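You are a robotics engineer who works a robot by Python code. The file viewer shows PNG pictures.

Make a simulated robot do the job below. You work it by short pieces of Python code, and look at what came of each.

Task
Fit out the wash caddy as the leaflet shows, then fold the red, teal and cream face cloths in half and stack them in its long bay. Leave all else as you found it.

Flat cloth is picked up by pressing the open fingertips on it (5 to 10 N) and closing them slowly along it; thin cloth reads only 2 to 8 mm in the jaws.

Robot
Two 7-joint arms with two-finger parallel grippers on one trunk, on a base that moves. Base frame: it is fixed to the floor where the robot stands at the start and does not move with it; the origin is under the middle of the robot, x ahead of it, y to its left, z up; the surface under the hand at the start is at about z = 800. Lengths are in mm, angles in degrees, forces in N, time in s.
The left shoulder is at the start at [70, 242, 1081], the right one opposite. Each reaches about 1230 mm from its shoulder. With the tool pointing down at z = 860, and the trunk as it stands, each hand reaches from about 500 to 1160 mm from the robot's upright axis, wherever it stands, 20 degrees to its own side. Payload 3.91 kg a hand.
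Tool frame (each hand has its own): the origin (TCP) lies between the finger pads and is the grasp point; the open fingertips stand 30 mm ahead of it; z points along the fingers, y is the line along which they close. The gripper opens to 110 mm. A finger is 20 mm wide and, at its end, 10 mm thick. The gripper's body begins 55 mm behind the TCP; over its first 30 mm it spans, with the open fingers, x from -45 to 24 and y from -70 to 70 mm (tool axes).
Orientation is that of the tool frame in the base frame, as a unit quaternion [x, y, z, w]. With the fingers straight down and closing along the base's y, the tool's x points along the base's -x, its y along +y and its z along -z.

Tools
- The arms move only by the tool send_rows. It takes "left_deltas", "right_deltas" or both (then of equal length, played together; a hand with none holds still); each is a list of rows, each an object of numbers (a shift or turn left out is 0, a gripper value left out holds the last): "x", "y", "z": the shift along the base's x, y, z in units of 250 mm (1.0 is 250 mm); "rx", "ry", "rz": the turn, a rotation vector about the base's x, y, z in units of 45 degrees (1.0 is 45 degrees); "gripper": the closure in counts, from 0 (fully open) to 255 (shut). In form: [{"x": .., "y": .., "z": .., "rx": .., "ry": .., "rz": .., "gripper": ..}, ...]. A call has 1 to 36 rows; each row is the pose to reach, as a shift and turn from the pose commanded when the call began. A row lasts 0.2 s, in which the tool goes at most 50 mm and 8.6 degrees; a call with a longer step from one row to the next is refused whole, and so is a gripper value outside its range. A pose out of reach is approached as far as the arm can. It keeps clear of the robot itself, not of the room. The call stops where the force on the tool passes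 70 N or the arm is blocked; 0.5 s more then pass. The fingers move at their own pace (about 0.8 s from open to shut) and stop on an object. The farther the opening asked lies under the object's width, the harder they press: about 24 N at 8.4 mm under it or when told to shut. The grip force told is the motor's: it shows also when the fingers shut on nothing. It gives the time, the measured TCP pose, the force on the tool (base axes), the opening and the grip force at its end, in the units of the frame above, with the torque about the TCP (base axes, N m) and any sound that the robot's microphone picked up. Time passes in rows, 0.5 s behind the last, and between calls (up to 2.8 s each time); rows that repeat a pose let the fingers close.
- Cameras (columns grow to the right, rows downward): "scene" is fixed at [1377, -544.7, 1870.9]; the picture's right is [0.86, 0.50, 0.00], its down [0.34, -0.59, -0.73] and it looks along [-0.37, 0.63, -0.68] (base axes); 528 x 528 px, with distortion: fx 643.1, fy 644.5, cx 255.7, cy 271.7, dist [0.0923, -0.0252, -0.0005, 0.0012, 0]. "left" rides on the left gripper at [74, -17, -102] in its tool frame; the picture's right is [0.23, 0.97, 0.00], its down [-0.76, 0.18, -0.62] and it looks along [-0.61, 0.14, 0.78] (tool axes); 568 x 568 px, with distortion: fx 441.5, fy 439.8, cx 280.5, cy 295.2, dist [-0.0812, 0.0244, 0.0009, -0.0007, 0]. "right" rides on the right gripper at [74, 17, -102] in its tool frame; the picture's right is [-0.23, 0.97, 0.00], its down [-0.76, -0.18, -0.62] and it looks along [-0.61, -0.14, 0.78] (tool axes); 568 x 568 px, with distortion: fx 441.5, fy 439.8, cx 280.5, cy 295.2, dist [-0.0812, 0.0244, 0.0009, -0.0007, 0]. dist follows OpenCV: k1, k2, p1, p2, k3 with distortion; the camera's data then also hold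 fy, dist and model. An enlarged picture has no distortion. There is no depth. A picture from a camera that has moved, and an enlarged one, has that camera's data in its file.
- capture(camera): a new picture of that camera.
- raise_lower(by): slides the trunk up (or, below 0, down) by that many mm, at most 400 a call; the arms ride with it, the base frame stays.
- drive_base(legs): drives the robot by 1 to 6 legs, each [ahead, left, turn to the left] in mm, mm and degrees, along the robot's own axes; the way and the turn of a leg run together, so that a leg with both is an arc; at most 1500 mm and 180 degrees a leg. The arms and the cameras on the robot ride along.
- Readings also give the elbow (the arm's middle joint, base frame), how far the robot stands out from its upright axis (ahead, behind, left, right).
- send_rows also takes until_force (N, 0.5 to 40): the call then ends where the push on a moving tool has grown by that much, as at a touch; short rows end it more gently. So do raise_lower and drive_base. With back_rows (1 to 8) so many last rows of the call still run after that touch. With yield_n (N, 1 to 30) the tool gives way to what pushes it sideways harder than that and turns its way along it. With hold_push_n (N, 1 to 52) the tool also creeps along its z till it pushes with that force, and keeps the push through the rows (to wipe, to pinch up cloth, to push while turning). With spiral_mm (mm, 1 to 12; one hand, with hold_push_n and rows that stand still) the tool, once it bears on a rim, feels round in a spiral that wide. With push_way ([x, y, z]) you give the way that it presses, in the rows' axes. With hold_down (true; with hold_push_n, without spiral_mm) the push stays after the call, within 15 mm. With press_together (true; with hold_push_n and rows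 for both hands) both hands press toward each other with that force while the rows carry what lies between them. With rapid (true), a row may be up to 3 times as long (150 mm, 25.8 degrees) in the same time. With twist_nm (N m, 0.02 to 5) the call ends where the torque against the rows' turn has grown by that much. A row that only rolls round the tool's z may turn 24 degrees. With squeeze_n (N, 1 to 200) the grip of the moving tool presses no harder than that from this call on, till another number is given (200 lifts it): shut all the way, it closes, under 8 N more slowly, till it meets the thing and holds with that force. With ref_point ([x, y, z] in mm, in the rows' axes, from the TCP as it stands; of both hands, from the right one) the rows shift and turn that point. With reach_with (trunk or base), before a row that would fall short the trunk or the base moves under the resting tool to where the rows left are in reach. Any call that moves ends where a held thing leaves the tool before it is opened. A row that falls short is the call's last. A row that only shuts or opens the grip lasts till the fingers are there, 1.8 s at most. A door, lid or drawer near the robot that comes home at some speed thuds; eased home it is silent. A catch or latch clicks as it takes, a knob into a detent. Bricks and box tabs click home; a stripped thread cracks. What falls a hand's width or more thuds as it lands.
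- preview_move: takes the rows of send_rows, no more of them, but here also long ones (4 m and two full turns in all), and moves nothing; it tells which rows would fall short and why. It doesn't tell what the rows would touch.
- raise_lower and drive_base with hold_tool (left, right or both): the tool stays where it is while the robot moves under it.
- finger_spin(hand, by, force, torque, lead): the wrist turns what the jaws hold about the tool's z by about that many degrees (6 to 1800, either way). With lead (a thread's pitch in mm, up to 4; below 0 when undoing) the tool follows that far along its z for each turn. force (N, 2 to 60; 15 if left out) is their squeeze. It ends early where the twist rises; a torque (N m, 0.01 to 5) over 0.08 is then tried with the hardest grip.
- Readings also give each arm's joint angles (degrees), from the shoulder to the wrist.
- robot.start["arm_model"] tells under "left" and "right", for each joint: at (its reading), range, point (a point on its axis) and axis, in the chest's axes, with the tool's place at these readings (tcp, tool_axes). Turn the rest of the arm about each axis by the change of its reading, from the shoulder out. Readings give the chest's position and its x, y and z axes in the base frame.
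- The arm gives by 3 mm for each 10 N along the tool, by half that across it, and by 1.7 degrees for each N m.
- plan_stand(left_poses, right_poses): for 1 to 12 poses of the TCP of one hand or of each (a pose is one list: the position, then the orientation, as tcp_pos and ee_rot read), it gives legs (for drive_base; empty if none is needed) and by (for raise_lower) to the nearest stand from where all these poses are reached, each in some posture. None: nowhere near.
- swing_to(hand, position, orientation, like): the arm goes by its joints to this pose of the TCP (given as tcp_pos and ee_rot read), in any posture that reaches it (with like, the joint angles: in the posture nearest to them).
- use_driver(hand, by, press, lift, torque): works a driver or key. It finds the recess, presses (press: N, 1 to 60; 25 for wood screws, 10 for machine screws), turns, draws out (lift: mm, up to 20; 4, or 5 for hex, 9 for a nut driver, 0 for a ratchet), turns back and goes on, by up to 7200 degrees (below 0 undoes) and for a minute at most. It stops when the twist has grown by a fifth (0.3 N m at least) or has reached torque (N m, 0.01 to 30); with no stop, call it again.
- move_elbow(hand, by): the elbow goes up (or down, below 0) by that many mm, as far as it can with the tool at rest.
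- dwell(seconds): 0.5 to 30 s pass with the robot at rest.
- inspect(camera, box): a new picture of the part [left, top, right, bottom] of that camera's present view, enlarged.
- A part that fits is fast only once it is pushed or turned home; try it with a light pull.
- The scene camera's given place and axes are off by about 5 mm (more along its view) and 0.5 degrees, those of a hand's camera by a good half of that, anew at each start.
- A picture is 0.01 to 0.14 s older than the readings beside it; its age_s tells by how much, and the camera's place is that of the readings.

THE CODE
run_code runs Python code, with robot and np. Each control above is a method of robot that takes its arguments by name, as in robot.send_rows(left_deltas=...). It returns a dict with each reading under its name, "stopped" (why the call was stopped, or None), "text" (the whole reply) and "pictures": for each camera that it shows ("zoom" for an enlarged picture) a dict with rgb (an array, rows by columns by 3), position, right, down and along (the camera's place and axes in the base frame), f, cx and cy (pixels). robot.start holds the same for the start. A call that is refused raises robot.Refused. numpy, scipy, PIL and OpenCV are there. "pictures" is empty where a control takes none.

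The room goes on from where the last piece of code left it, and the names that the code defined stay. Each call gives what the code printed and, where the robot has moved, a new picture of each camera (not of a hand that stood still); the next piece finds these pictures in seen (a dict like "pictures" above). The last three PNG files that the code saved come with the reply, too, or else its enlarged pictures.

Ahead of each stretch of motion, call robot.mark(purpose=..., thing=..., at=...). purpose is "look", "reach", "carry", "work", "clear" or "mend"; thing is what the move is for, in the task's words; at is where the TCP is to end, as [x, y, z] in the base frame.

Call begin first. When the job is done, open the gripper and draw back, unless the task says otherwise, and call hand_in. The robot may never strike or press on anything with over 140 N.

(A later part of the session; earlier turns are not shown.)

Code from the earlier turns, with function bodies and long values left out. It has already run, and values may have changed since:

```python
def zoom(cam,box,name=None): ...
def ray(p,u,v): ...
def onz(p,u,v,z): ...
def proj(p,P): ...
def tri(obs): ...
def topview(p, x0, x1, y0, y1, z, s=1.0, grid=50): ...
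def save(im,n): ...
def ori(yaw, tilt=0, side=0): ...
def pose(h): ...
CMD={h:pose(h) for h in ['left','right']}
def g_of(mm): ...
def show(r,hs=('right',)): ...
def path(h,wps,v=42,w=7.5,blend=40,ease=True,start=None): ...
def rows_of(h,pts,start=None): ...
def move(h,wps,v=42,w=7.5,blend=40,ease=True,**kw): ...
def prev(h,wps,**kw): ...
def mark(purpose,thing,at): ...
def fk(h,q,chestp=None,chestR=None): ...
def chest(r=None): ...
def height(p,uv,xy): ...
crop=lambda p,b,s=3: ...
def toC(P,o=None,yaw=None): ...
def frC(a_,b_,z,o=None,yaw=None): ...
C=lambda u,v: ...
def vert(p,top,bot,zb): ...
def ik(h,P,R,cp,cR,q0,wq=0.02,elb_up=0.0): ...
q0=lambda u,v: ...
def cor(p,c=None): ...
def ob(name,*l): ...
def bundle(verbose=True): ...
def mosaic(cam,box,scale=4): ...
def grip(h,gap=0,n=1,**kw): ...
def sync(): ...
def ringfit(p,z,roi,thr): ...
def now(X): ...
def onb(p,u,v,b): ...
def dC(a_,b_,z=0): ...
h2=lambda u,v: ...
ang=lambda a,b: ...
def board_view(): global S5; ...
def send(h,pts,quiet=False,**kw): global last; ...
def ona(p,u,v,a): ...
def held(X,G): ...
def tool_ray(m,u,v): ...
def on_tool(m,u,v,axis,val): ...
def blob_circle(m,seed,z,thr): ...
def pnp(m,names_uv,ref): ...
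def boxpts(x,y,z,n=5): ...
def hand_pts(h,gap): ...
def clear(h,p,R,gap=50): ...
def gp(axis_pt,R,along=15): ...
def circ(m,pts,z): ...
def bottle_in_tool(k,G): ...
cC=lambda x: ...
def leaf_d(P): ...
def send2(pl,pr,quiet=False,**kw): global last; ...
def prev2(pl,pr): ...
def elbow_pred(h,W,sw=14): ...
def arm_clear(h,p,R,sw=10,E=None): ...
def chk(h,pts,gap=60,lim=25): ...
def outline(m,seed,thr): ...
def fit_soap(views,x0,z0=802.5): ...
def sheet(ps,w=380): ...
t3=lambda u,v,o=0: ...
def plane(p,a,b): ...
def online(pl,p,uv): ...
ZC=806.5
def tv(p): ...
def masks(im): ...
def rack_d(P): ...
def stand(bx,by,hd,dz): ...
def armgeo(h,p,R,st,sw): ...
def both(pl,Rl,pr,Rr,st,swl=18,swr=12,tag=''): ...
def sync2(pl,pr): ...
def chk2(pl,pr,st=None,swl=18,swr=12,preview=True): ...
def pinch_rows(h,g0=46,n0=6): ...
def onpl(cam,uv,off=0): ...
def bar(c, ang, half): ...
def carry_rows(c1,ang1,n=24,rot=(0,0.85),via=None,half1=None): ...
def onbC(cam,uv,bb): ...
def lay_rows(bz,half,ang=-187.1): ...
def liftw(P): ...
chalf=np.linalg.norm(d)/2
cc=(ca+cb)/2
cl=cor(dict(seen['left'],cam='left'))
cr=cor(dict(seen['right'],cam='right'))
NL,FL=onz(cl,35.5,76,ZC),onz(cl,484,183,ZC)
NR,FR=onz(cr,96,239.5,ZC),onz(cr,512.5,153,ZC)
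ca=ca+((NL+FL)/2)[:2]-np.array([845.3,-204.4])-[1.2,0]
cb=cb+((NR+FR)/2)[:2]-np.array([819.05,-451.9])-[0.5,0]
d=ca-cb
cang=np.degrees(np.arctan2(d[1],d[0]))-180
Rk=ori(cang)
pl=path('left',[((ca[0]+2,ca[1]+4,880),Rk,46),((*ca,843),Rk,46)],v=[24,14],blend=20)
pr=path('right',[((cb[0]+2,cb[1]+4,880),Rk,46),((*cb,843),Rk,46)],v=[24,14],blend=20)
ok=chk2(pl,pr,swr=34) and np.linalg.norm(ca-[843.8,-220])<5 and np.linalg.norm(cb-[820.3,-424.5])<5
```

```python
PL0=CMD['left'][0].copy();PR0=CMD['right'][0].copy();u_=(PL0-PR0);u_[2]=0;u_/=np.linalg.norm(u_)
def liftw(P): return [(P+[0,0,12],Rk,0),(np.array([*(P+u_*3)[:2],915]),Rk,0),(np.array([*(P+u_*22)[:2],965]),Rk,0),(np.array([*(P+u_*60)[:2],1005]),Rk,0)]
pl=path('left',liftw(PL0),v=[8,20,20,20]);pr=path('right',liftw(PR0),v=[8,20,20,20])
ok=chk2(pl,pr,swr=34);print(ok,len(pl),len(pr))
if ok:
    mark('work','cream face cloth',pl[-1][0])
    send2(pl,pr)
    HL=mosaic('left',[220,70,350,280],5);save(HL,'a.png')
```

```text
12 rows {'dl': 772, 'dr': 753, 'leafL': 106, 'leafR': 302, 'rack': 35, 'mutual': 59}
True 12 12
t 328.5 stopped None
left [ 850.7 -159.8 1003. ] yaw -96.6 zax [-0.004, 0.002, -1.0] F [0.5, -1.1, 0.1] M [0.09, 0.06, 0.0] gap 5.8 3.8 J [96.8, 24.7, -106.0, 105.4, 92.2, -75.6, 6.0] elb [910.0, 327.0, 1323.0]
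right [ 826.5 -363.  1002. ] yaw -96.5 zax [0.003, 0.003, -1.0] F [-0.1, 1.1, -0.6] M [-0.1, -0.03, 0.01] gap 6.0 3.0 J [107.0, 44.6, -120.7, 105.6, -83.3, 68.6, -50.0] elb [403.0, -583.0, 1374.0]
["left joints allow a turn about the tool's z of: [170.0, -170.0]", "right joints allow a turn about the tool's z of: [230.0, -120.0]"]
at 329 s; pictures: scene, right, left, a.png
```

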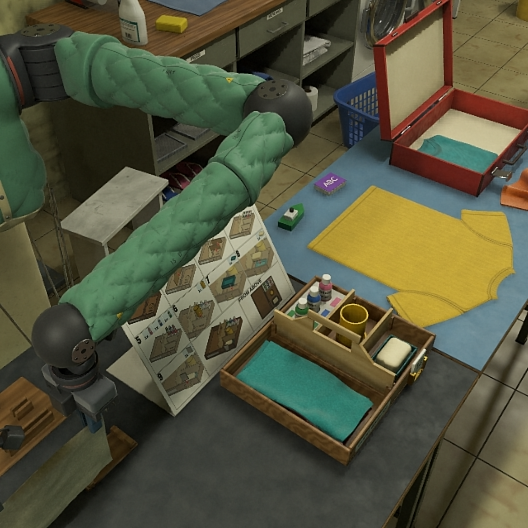

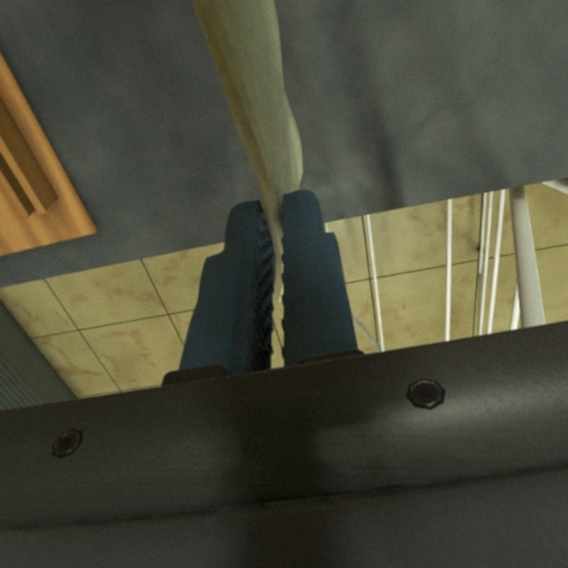

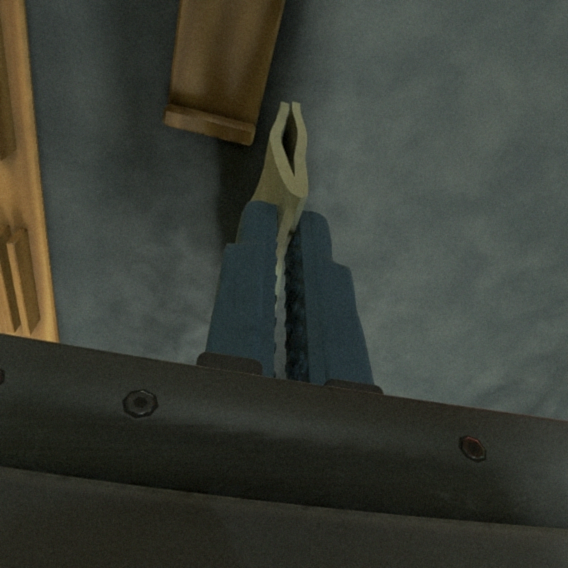

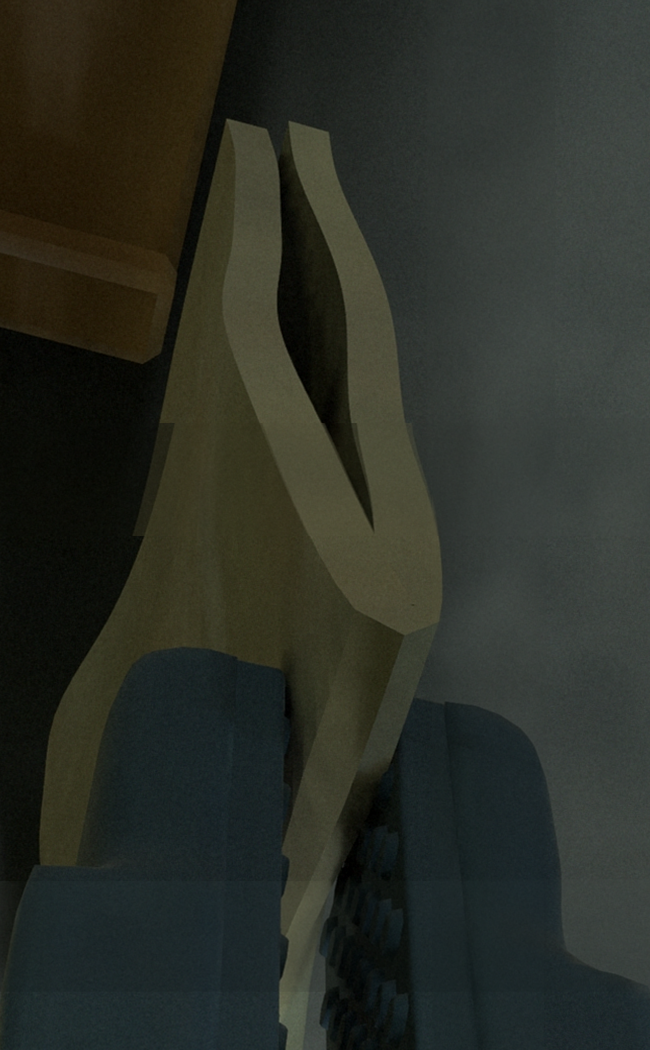

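```python
AC=151.5
pl,pr,half=carry_rows(frC(AC,157,1012),-187.1,26,rot=(0.08,0.9),via=(1075,-130,1030))
l2,r2=lay_rows([(157,1002),(157,992),(157,985),(157,982)],half)
l3,r3=lay_rows([(160,970),(135,950),(95,925),(40,872)],half)
print(half,[ (toC(l[0]).round().tolist(),toC(r[0]).round().tolist()) for l,r in zip(pl[::3],pr[::3])])
cd=min(leaf_d(np.array([r[0]+(l[0]-r[0])*t+[0,0,-z] for t in np.linspace(-0.15,1.15,8) for z in (30,85,145)])).min() for l,r in zip(pl+l2,pr+r2));print('cloth-leaflet',cd)
ok=chk2(pl+l2+l3,pr+r2+r3,swr=34) and cd>25;print(ok)
if ok:
    mark('carry','cream face cloth',frC(AC+half,40,870))
    send2(pl+l2,pr+r2)
    print(toC(pose('left')[0]),toC(pose('right')[0]))
    HL=mosaic('left',[220,50,370,250],5);save(HL,'a.png')
    HS=mosaic('scene',[240,280,410,440],6);save(HS,'b.png')
```

```text
102.09971841293196 [([-20.0, -277.0, 1006.0], [-17.0, -481.0, 1006.0]), ([18.0, -251.0, 1009.0], [6.0, -455.0, 1009.0]), ([78.0, -211.0, 1013.0], [28.0, -409.0, 1013.0]), ([144.0, -159.0, 1017.0], [45.0, -337.0, 1017.0]), ([202.0, -98.0, 1019.0], [54.0, -240.0, 1019.0]), ([240.0, -33.0, 1019.0], [58.0, -126.0, 1019.0]), ([257.0, 33.0, 1018.0], [58.0, -11.0, 1018.0]), ([259.0, 94.0, 1015.0], [55.0, 84.0, 1015.0]), ([255.0, 145.0, 1013.0], [51.0, 145.0, 1013.0])]
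cloth-leaflet 52.93109838196699
34 rows {'dl': 851, 'dr': 889, 'leafL': 123, 'leafR': 71, 'rack': 63, 'mutual': 31}
True
t 337.9 stopped None
left [1182.1  242.1  980.1] yaw 173.1 zax [-0.002, -0.004, -1.0] F [0.2, -0.6, 0.2] M [0.08, 0.03, 0.01] gap 5.5 3.0 J [93.9, 55.8, -105.6, 86.3, 92.6, -77.5, -133.8] elb [844.0, 608.0, 1286.0]
right [979.9 266.2 978.8] yaw 173.1 zax [0.002, -0.002, -1.0] F [0.0, 0.5, -0.2] M [-0.08, -0.01, 0.03] gap 6.0 3.5 J [102.7, -16.7, -115.5, 74.9, -69.7, 65.7, 68.4] elb [713.0, -123.0, 1369.0]
["left joints allow a turn about the tool's z of: [30.0, -310.0]", "right joints allow a turn about the tool's z of: [100.0, -240.0]"]
[253.1 157.8 980.1] [ 49.5 156.7 978.8]
at 339 s; pictures: scene, right, left, a.png, b.png
```

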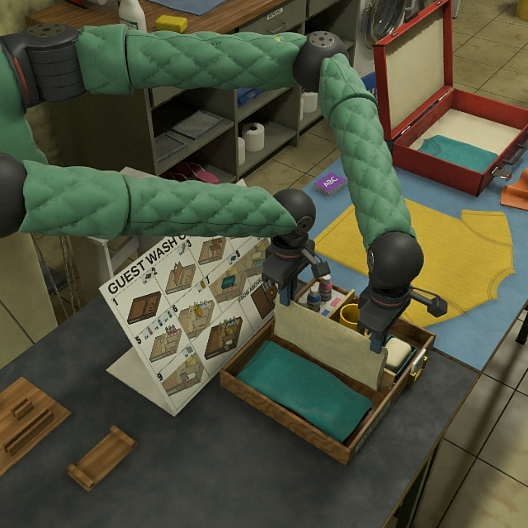

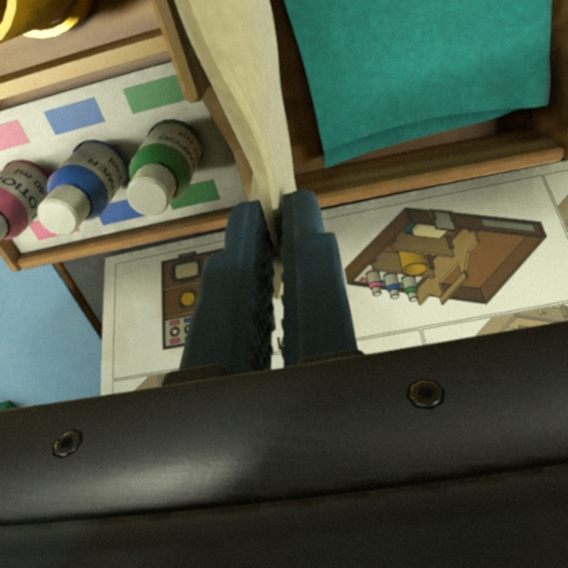

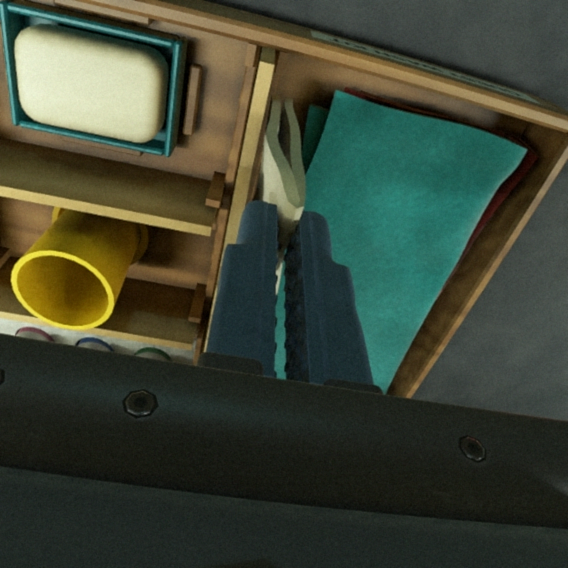

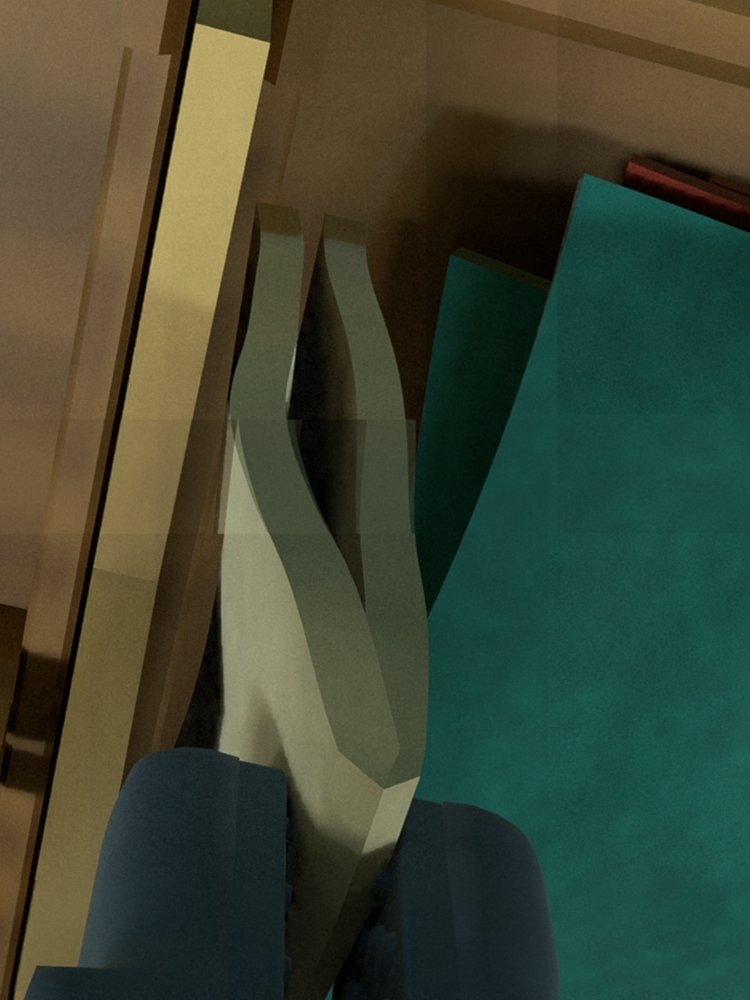

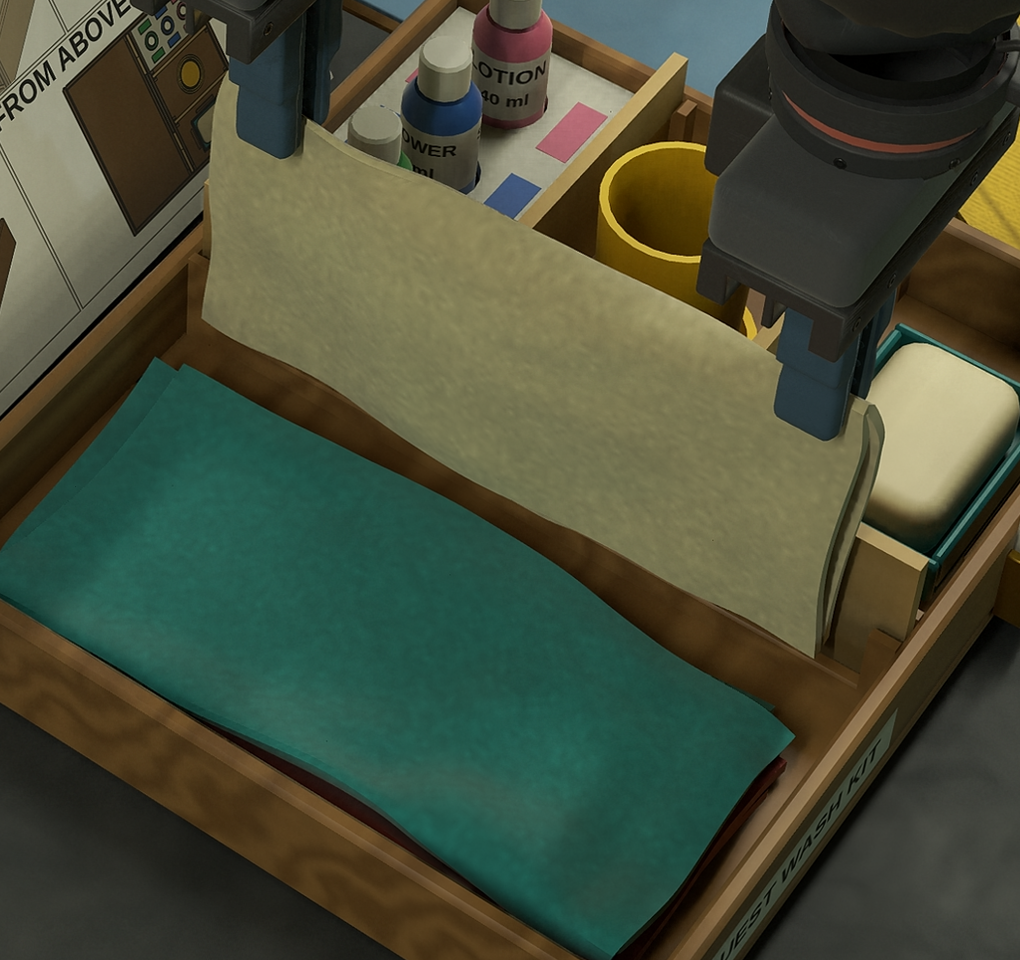

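```python
l2,r2=lay_rows([(157,976),(156,968),(151,961),(143,955),(133,949),(121,942),(108,934),(95,927),(83,921),(72,917),(62,913),(54,909),(49,905),(47,902)],half)
send2(l2,r2)
print(toC(pose('left')[0]),toC(pose('right')[0]))
HL=mosaic('left',[0,30,400,290],3);save(HL,'a.png')
HR=mosaic('right',[0,80,400,340],3);save(HR,'b.png')
HS=mosaic('scene',[220,300,410,460],5);save(HS,'c.png')
```

```text
t 342.1 stopped None
left [1168.6  131.8  900. ] yaw 173.1 zax [-0.002, -0.002, -1.0] F [0.3, -0.6, 0.4] M [0.12, 0.05, 0.0] gap 5.5 3.0 J [88.6, 45.9, -106.7, 82.4, 91.0, -71.9, -127.3] elb [882.0, 524.0, 1253.0]
right [966.1 157.3 898.4] yaw 173.1 zax [0.002, -0.002, -1.0] F [0.0, 0.6, 0.1] M [-0.06, -0.04, 0.02] gap 6.0 3.6 J [99.9, -8.7, -121.8, 82.2, -74.5, 58.8, 67.7] elb [707.0, -202.0, 1345.0]
["left joints allow a turn about the tool's z of: [40.0, -300.0]", "right joints allow a turn about the tool's z of: [110.0, -240.0]"]
[253.4  46.7 900. ] [ 49.3  47.  898.4]
at 342 s; pictures: scene, right, left, a.png, b.png, c.png
```

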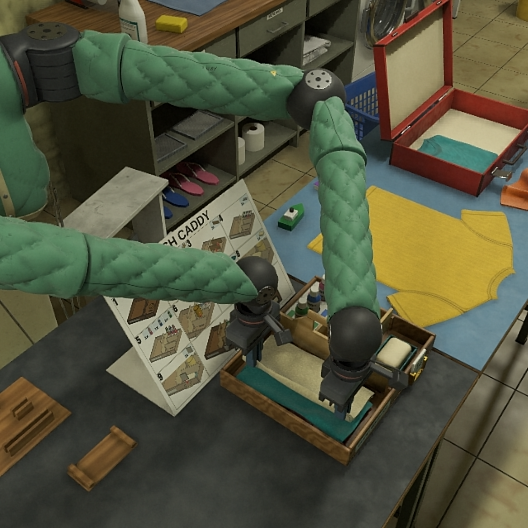

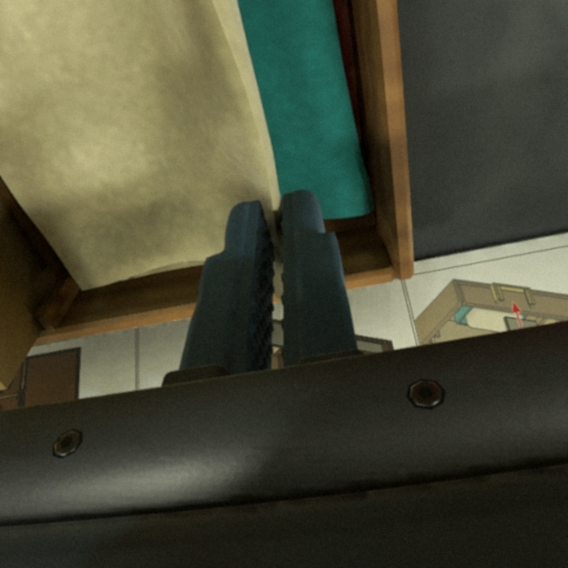

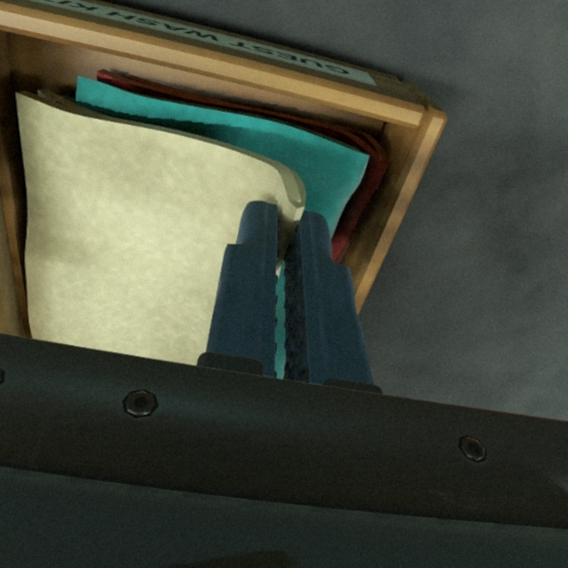

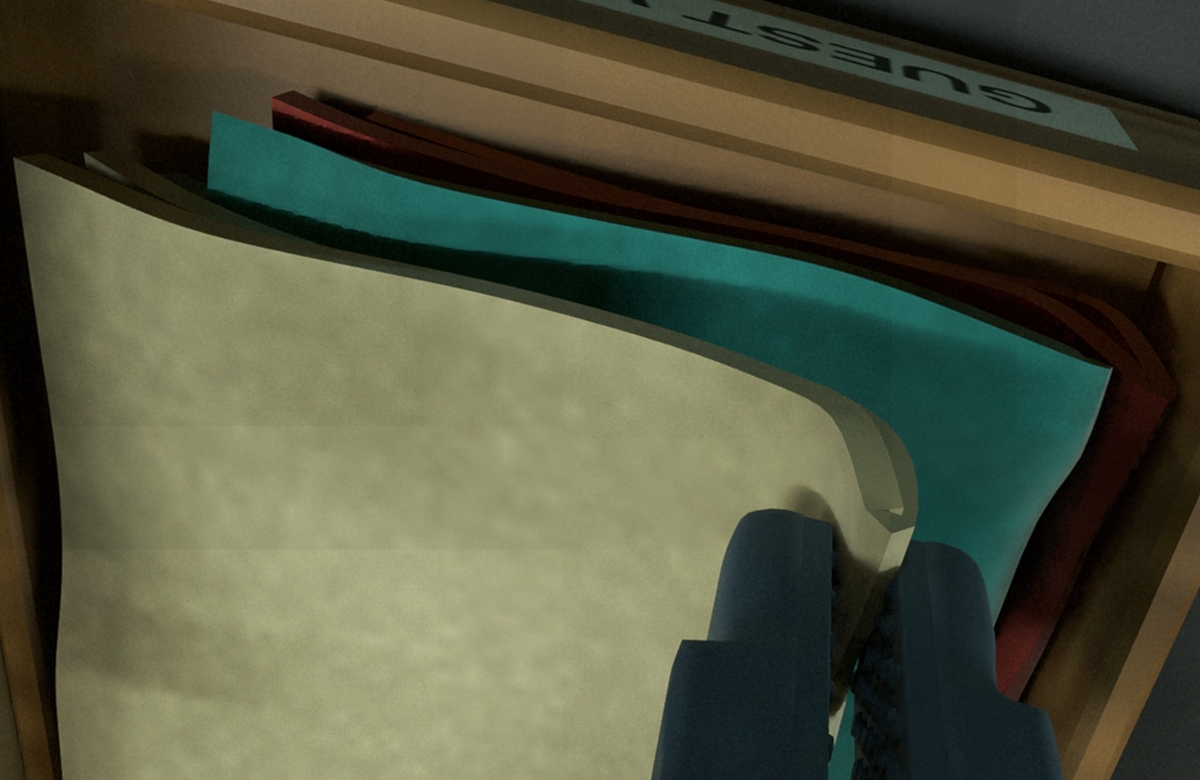

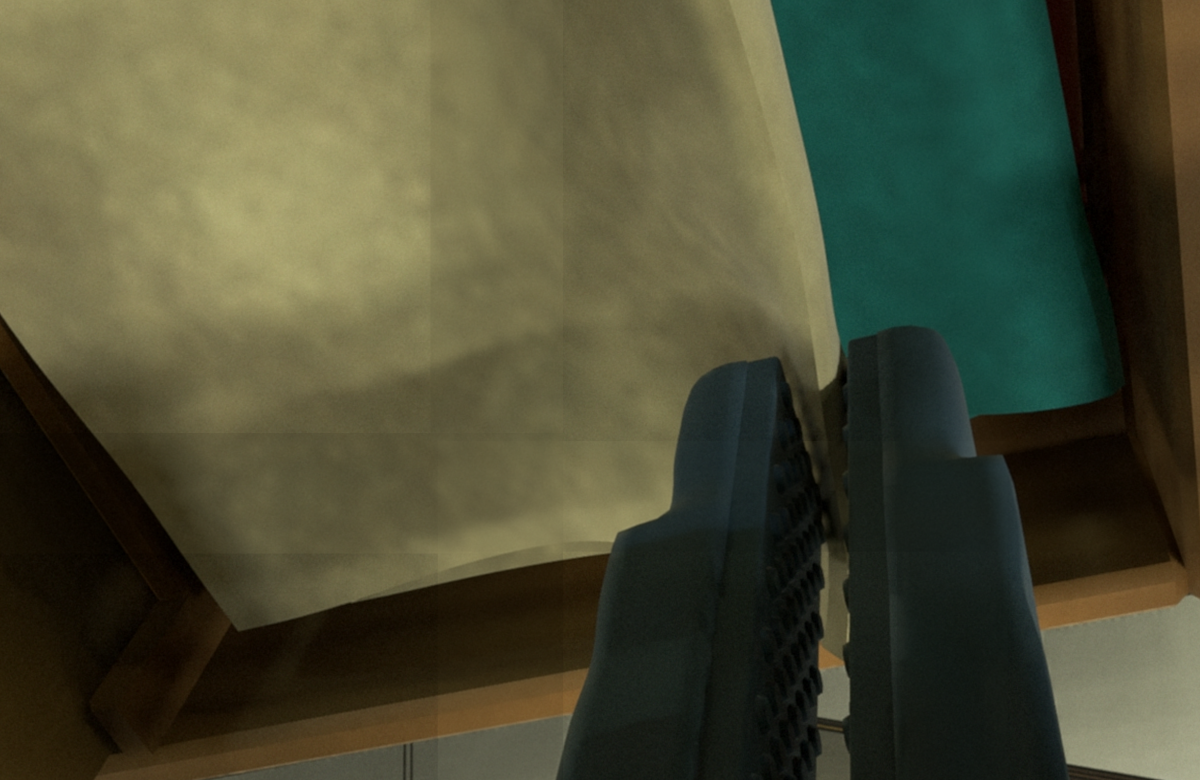

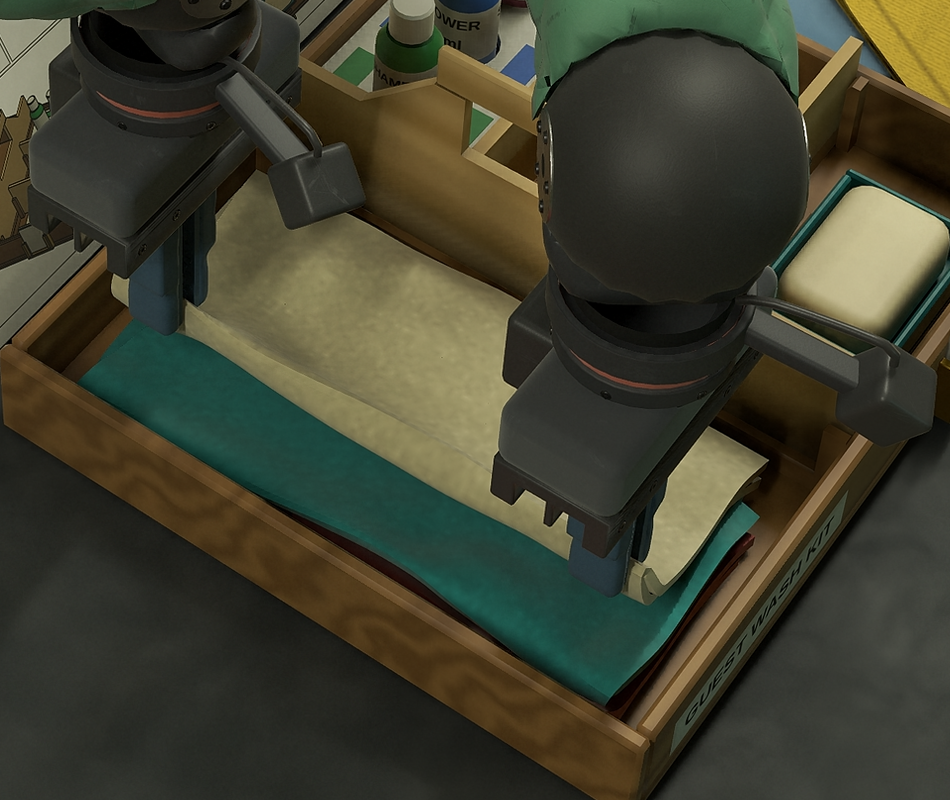

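```python
L=cor(HL);S=cor(HS)
for nm,l,s in [('teal fold far',(1112,368),(608,705)),('teal upper far',(213,112),(757,512)),('cream upper far',(14,160),(768,460)),('red upper far',(273,97),(753,541))]:
    X,e=tri([(L,*l),(S,*s)]);print(nm,toC(X),e)
Rr=cor(HR)
for nm,l,s in [('teal fold near',(1122,392),(80,383)),('cream upper near',(240,631),(258,170))]:
    X,e=tri([(Rr,*l),(S,*s)]);print(nm,toC(X),e)
```

```text
teal fold far [275.6  16.8 837. ] [0.5, 0.5]
teal upper far [276.  129.5 828.8] [2.0, 2.0]
cream upper far [266.3 152.9 829.9] [1.1, 1.1]
red upper far [276.6 127.  814.6] [0.7, 0.7]
teal fold near [ 31.   12.4 842.2] [0.3, 0.3]
cream upper near [ 26.9 137.9 853. ] [0.3, 0.3]
at 342 s; pictures: none, as the robot has not moved
```

```python
l2,r2=[],[]
for ac,q in zip([152.5,153.5,154.5,155,155,155],[(43,899),(39,894),(36.5,888),(35.5,881),(35,876.5),(35,875)]):
    AC=ac;a_,b_=lay_rows([q],half);l2+=a_;r2+=b_
send2(l2,r2,until_force=5)
mark('clear','cream face cloth',CMD['left'][0]+[0,0,30])
send2([(*CMD['left'],24)],[(*CMD['right'],24)])
print(toC(pose('left')[0]),toC(pose('right')[0]))
HL=mosaic('left',[0,30,400,330],3);save(HL,'a.png')
HR=mosaic('right',[0,60,420,360],3);save(HR,'b.png')
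HS=mosaic('scene',[220,310,400,470],5);save(HS,'c.png')
```

```text
t 344.0 stopped None
left [1170.6  119.6  872.9] yaw 173.1 zax [-0.002, -0.004, -1.0] F [0.3, -0.2, 0.5] M [0.06, 0.06, 0.01] gap 5.5 3.0 J [87.4, 44.0, -107.9, 80.3, 91.1, -69.9, -127.3] elb [887.0, 507.0, 1242.0]
right [967.6 144.6 871.7] yaw 173.1 zax [0.002, -0.002, -1.0] F [0.0, 0.4, 0.6] M [-0.07, -0.03, 0.02] gap 6.0 3.3 J [98.2, -8.2, -123.1, 81.5, -75.7, 57.6, 67.2] elb [708.0, -207.0, 1328.0]
["left joints allow a turn about the tool's z of: [40.0, -300.0]", "right joints allow a turn about the tool's z of: [110.0, -240.0]"]
t 349.2 stopped None
left [1170.7  120.4  872.9] yaw 172.5 zax [-0.004, -0.004, -1.0] F [0.8, -0.3, 0.4] M [0.04, 0.09, 0.0] gap 24.5 0.1 J [87.4, 44.0, -107.8, 80.3, 91.1, -69.9, -127.9] elb [887.0, 507.0, 1242.0]
right [968.  145.2 871.8] yaw 173.1 zax [-0.0, -0.002, -1.0] F [0.2, 0.4, 0.1] M [-0.07, 0.02, 0.01] gap 24.0 0.1 J [98.2, -8.3, -123.1, 81.4, -75.6, 57.8, 67.1] elb [709.0, -207.0, 1328.0]
["left joints allow a turn about the tool's z of: [40.0, -300.0]", "right joints allow a turn about the tool's z of: [110.0, -240.0]"]
[256.9  35.6 872.9] [ 52.7  35.2 871.8]
at 349 s; pictures: scene, right, left, a.png, b.png, c.png
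```

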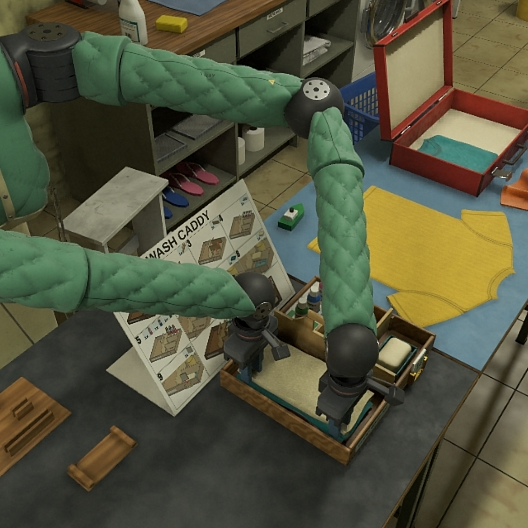

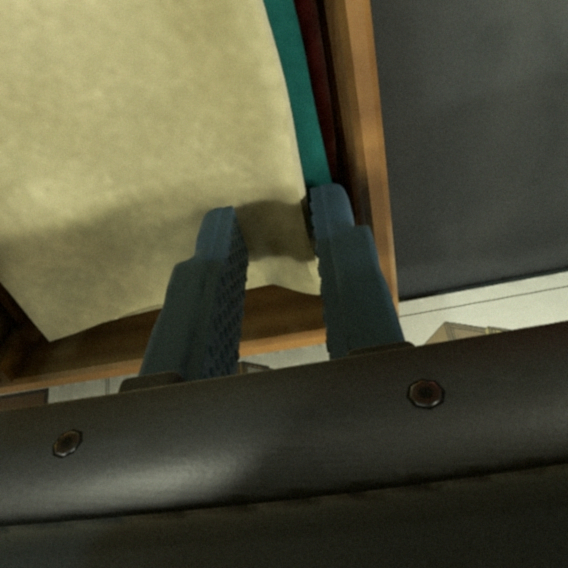

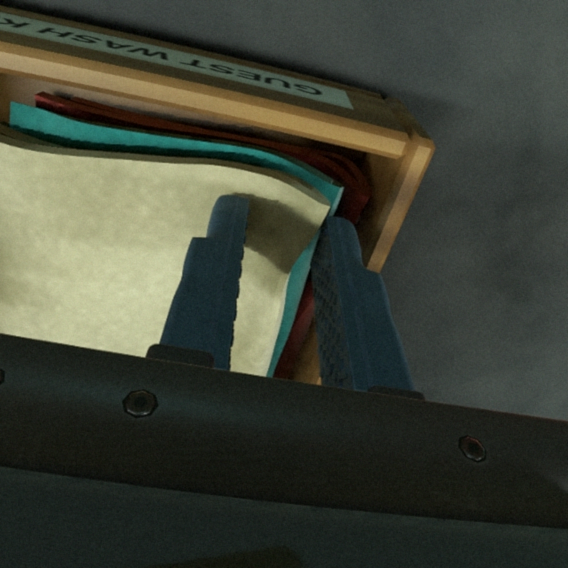

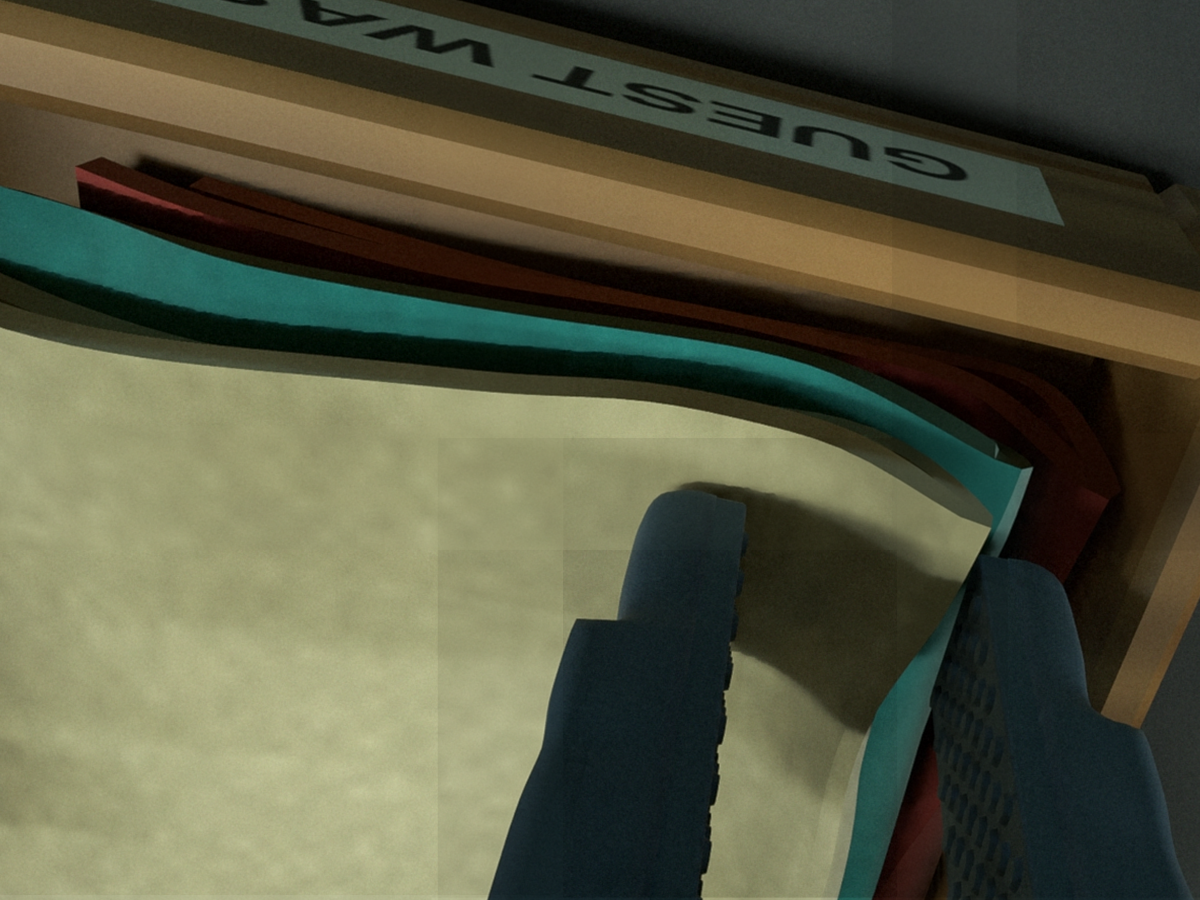

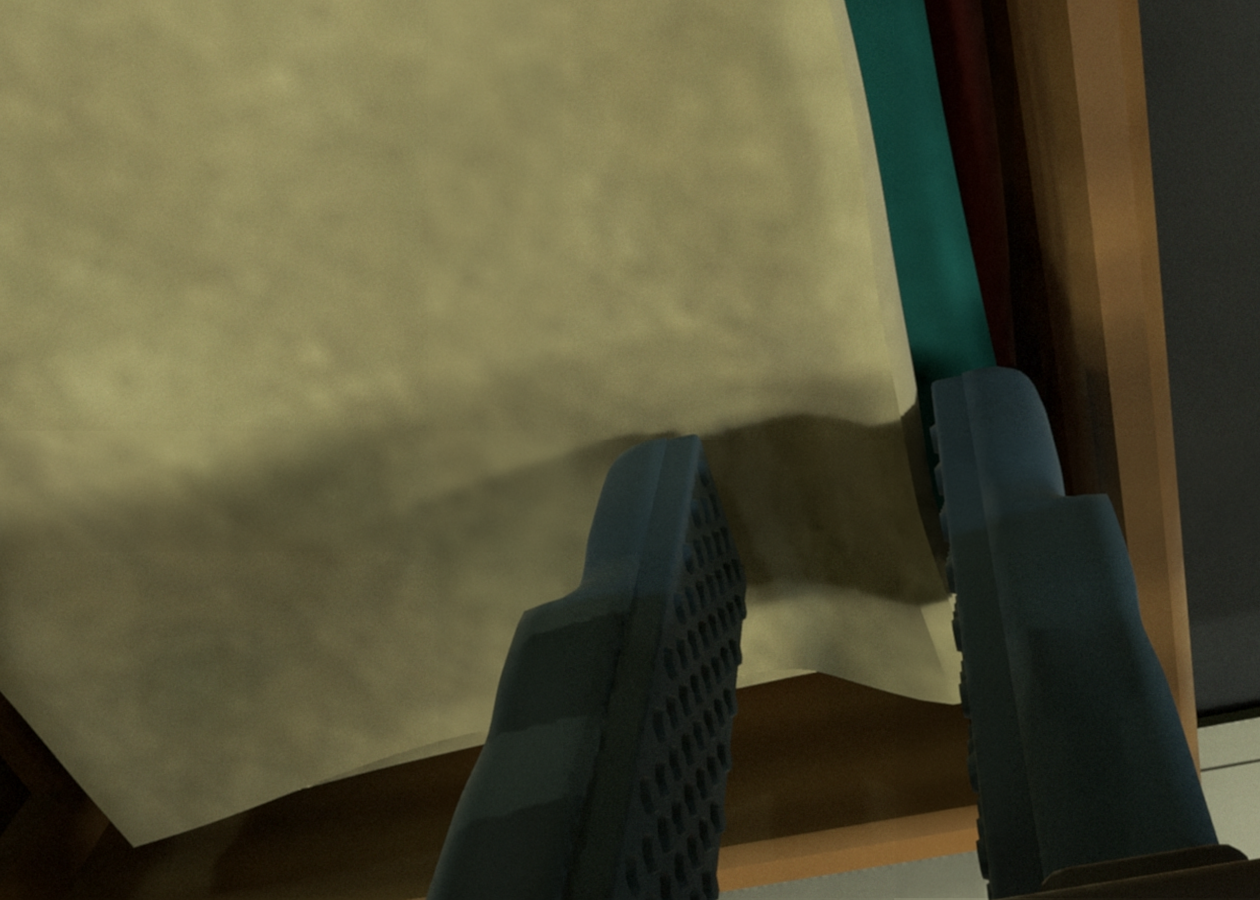

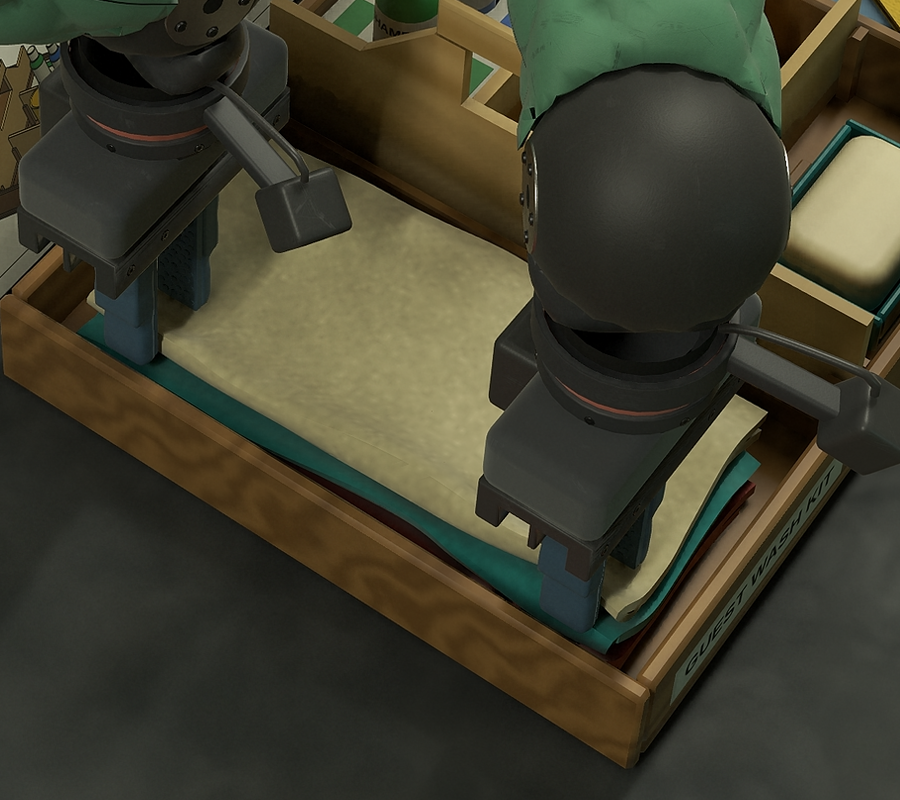

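```python
l3,r3=lay_rows([(35,884,24),(35,902,24),(36,928,24),(38,956,70),(41,980,70),(43,992,70)],half)
mark('clear','cream face cloth',l3[-1][0])
if chk2(l3,r3,swr=34): send2(l3,r3)
HL=mosaic('left',[60,10,400,380],3);save(HL,'a.png')
HR=mosaic('right',[60,0,420,300],3);save(HR,'b.png')
HS=mosaic('scene',[210,310,400,470],5);save(HS,'c.png')
```

```text
6 rows {'dl': 849, 'dr': 843, 'leafL': 128, 'leafR': 80, 'rack': 218, 'mutual': 49}
t 350.9 stopped None
left [1171.4  128.3  989.8] yaw 172.7 zax [-0.006, 0.0, -1.0] F [0.6, -0.5, 0.2] M [0.08, 0.06, -0.01] gap 69.5 0.0 J [94.1, 46.8, -105.3, 84.1, 93.8, -77.9, -127.6] elb [879.0, 531.0, 1292.0]
right [968.9 152.7 988.8] yaw 173.1 zax [0.002, -0.002, -1.0] F [0.1, 0.7, 0.2] M [-0.1, 0.01, 0.02] gap 70.0 0.0 J [105.2, -6.2, -117.3, 84.6, -71.0, 63.6, 66.7] elb [694.0, -220.0, 1397.0]
["left joints allow a turn about the tool's z of: [40.0, -300.0]", "right joints allow a turn about the tool's z of: [120.0, -240.0]"]
at 351 s; pictures: scene, right, left, a.png, b.png, c.png
```

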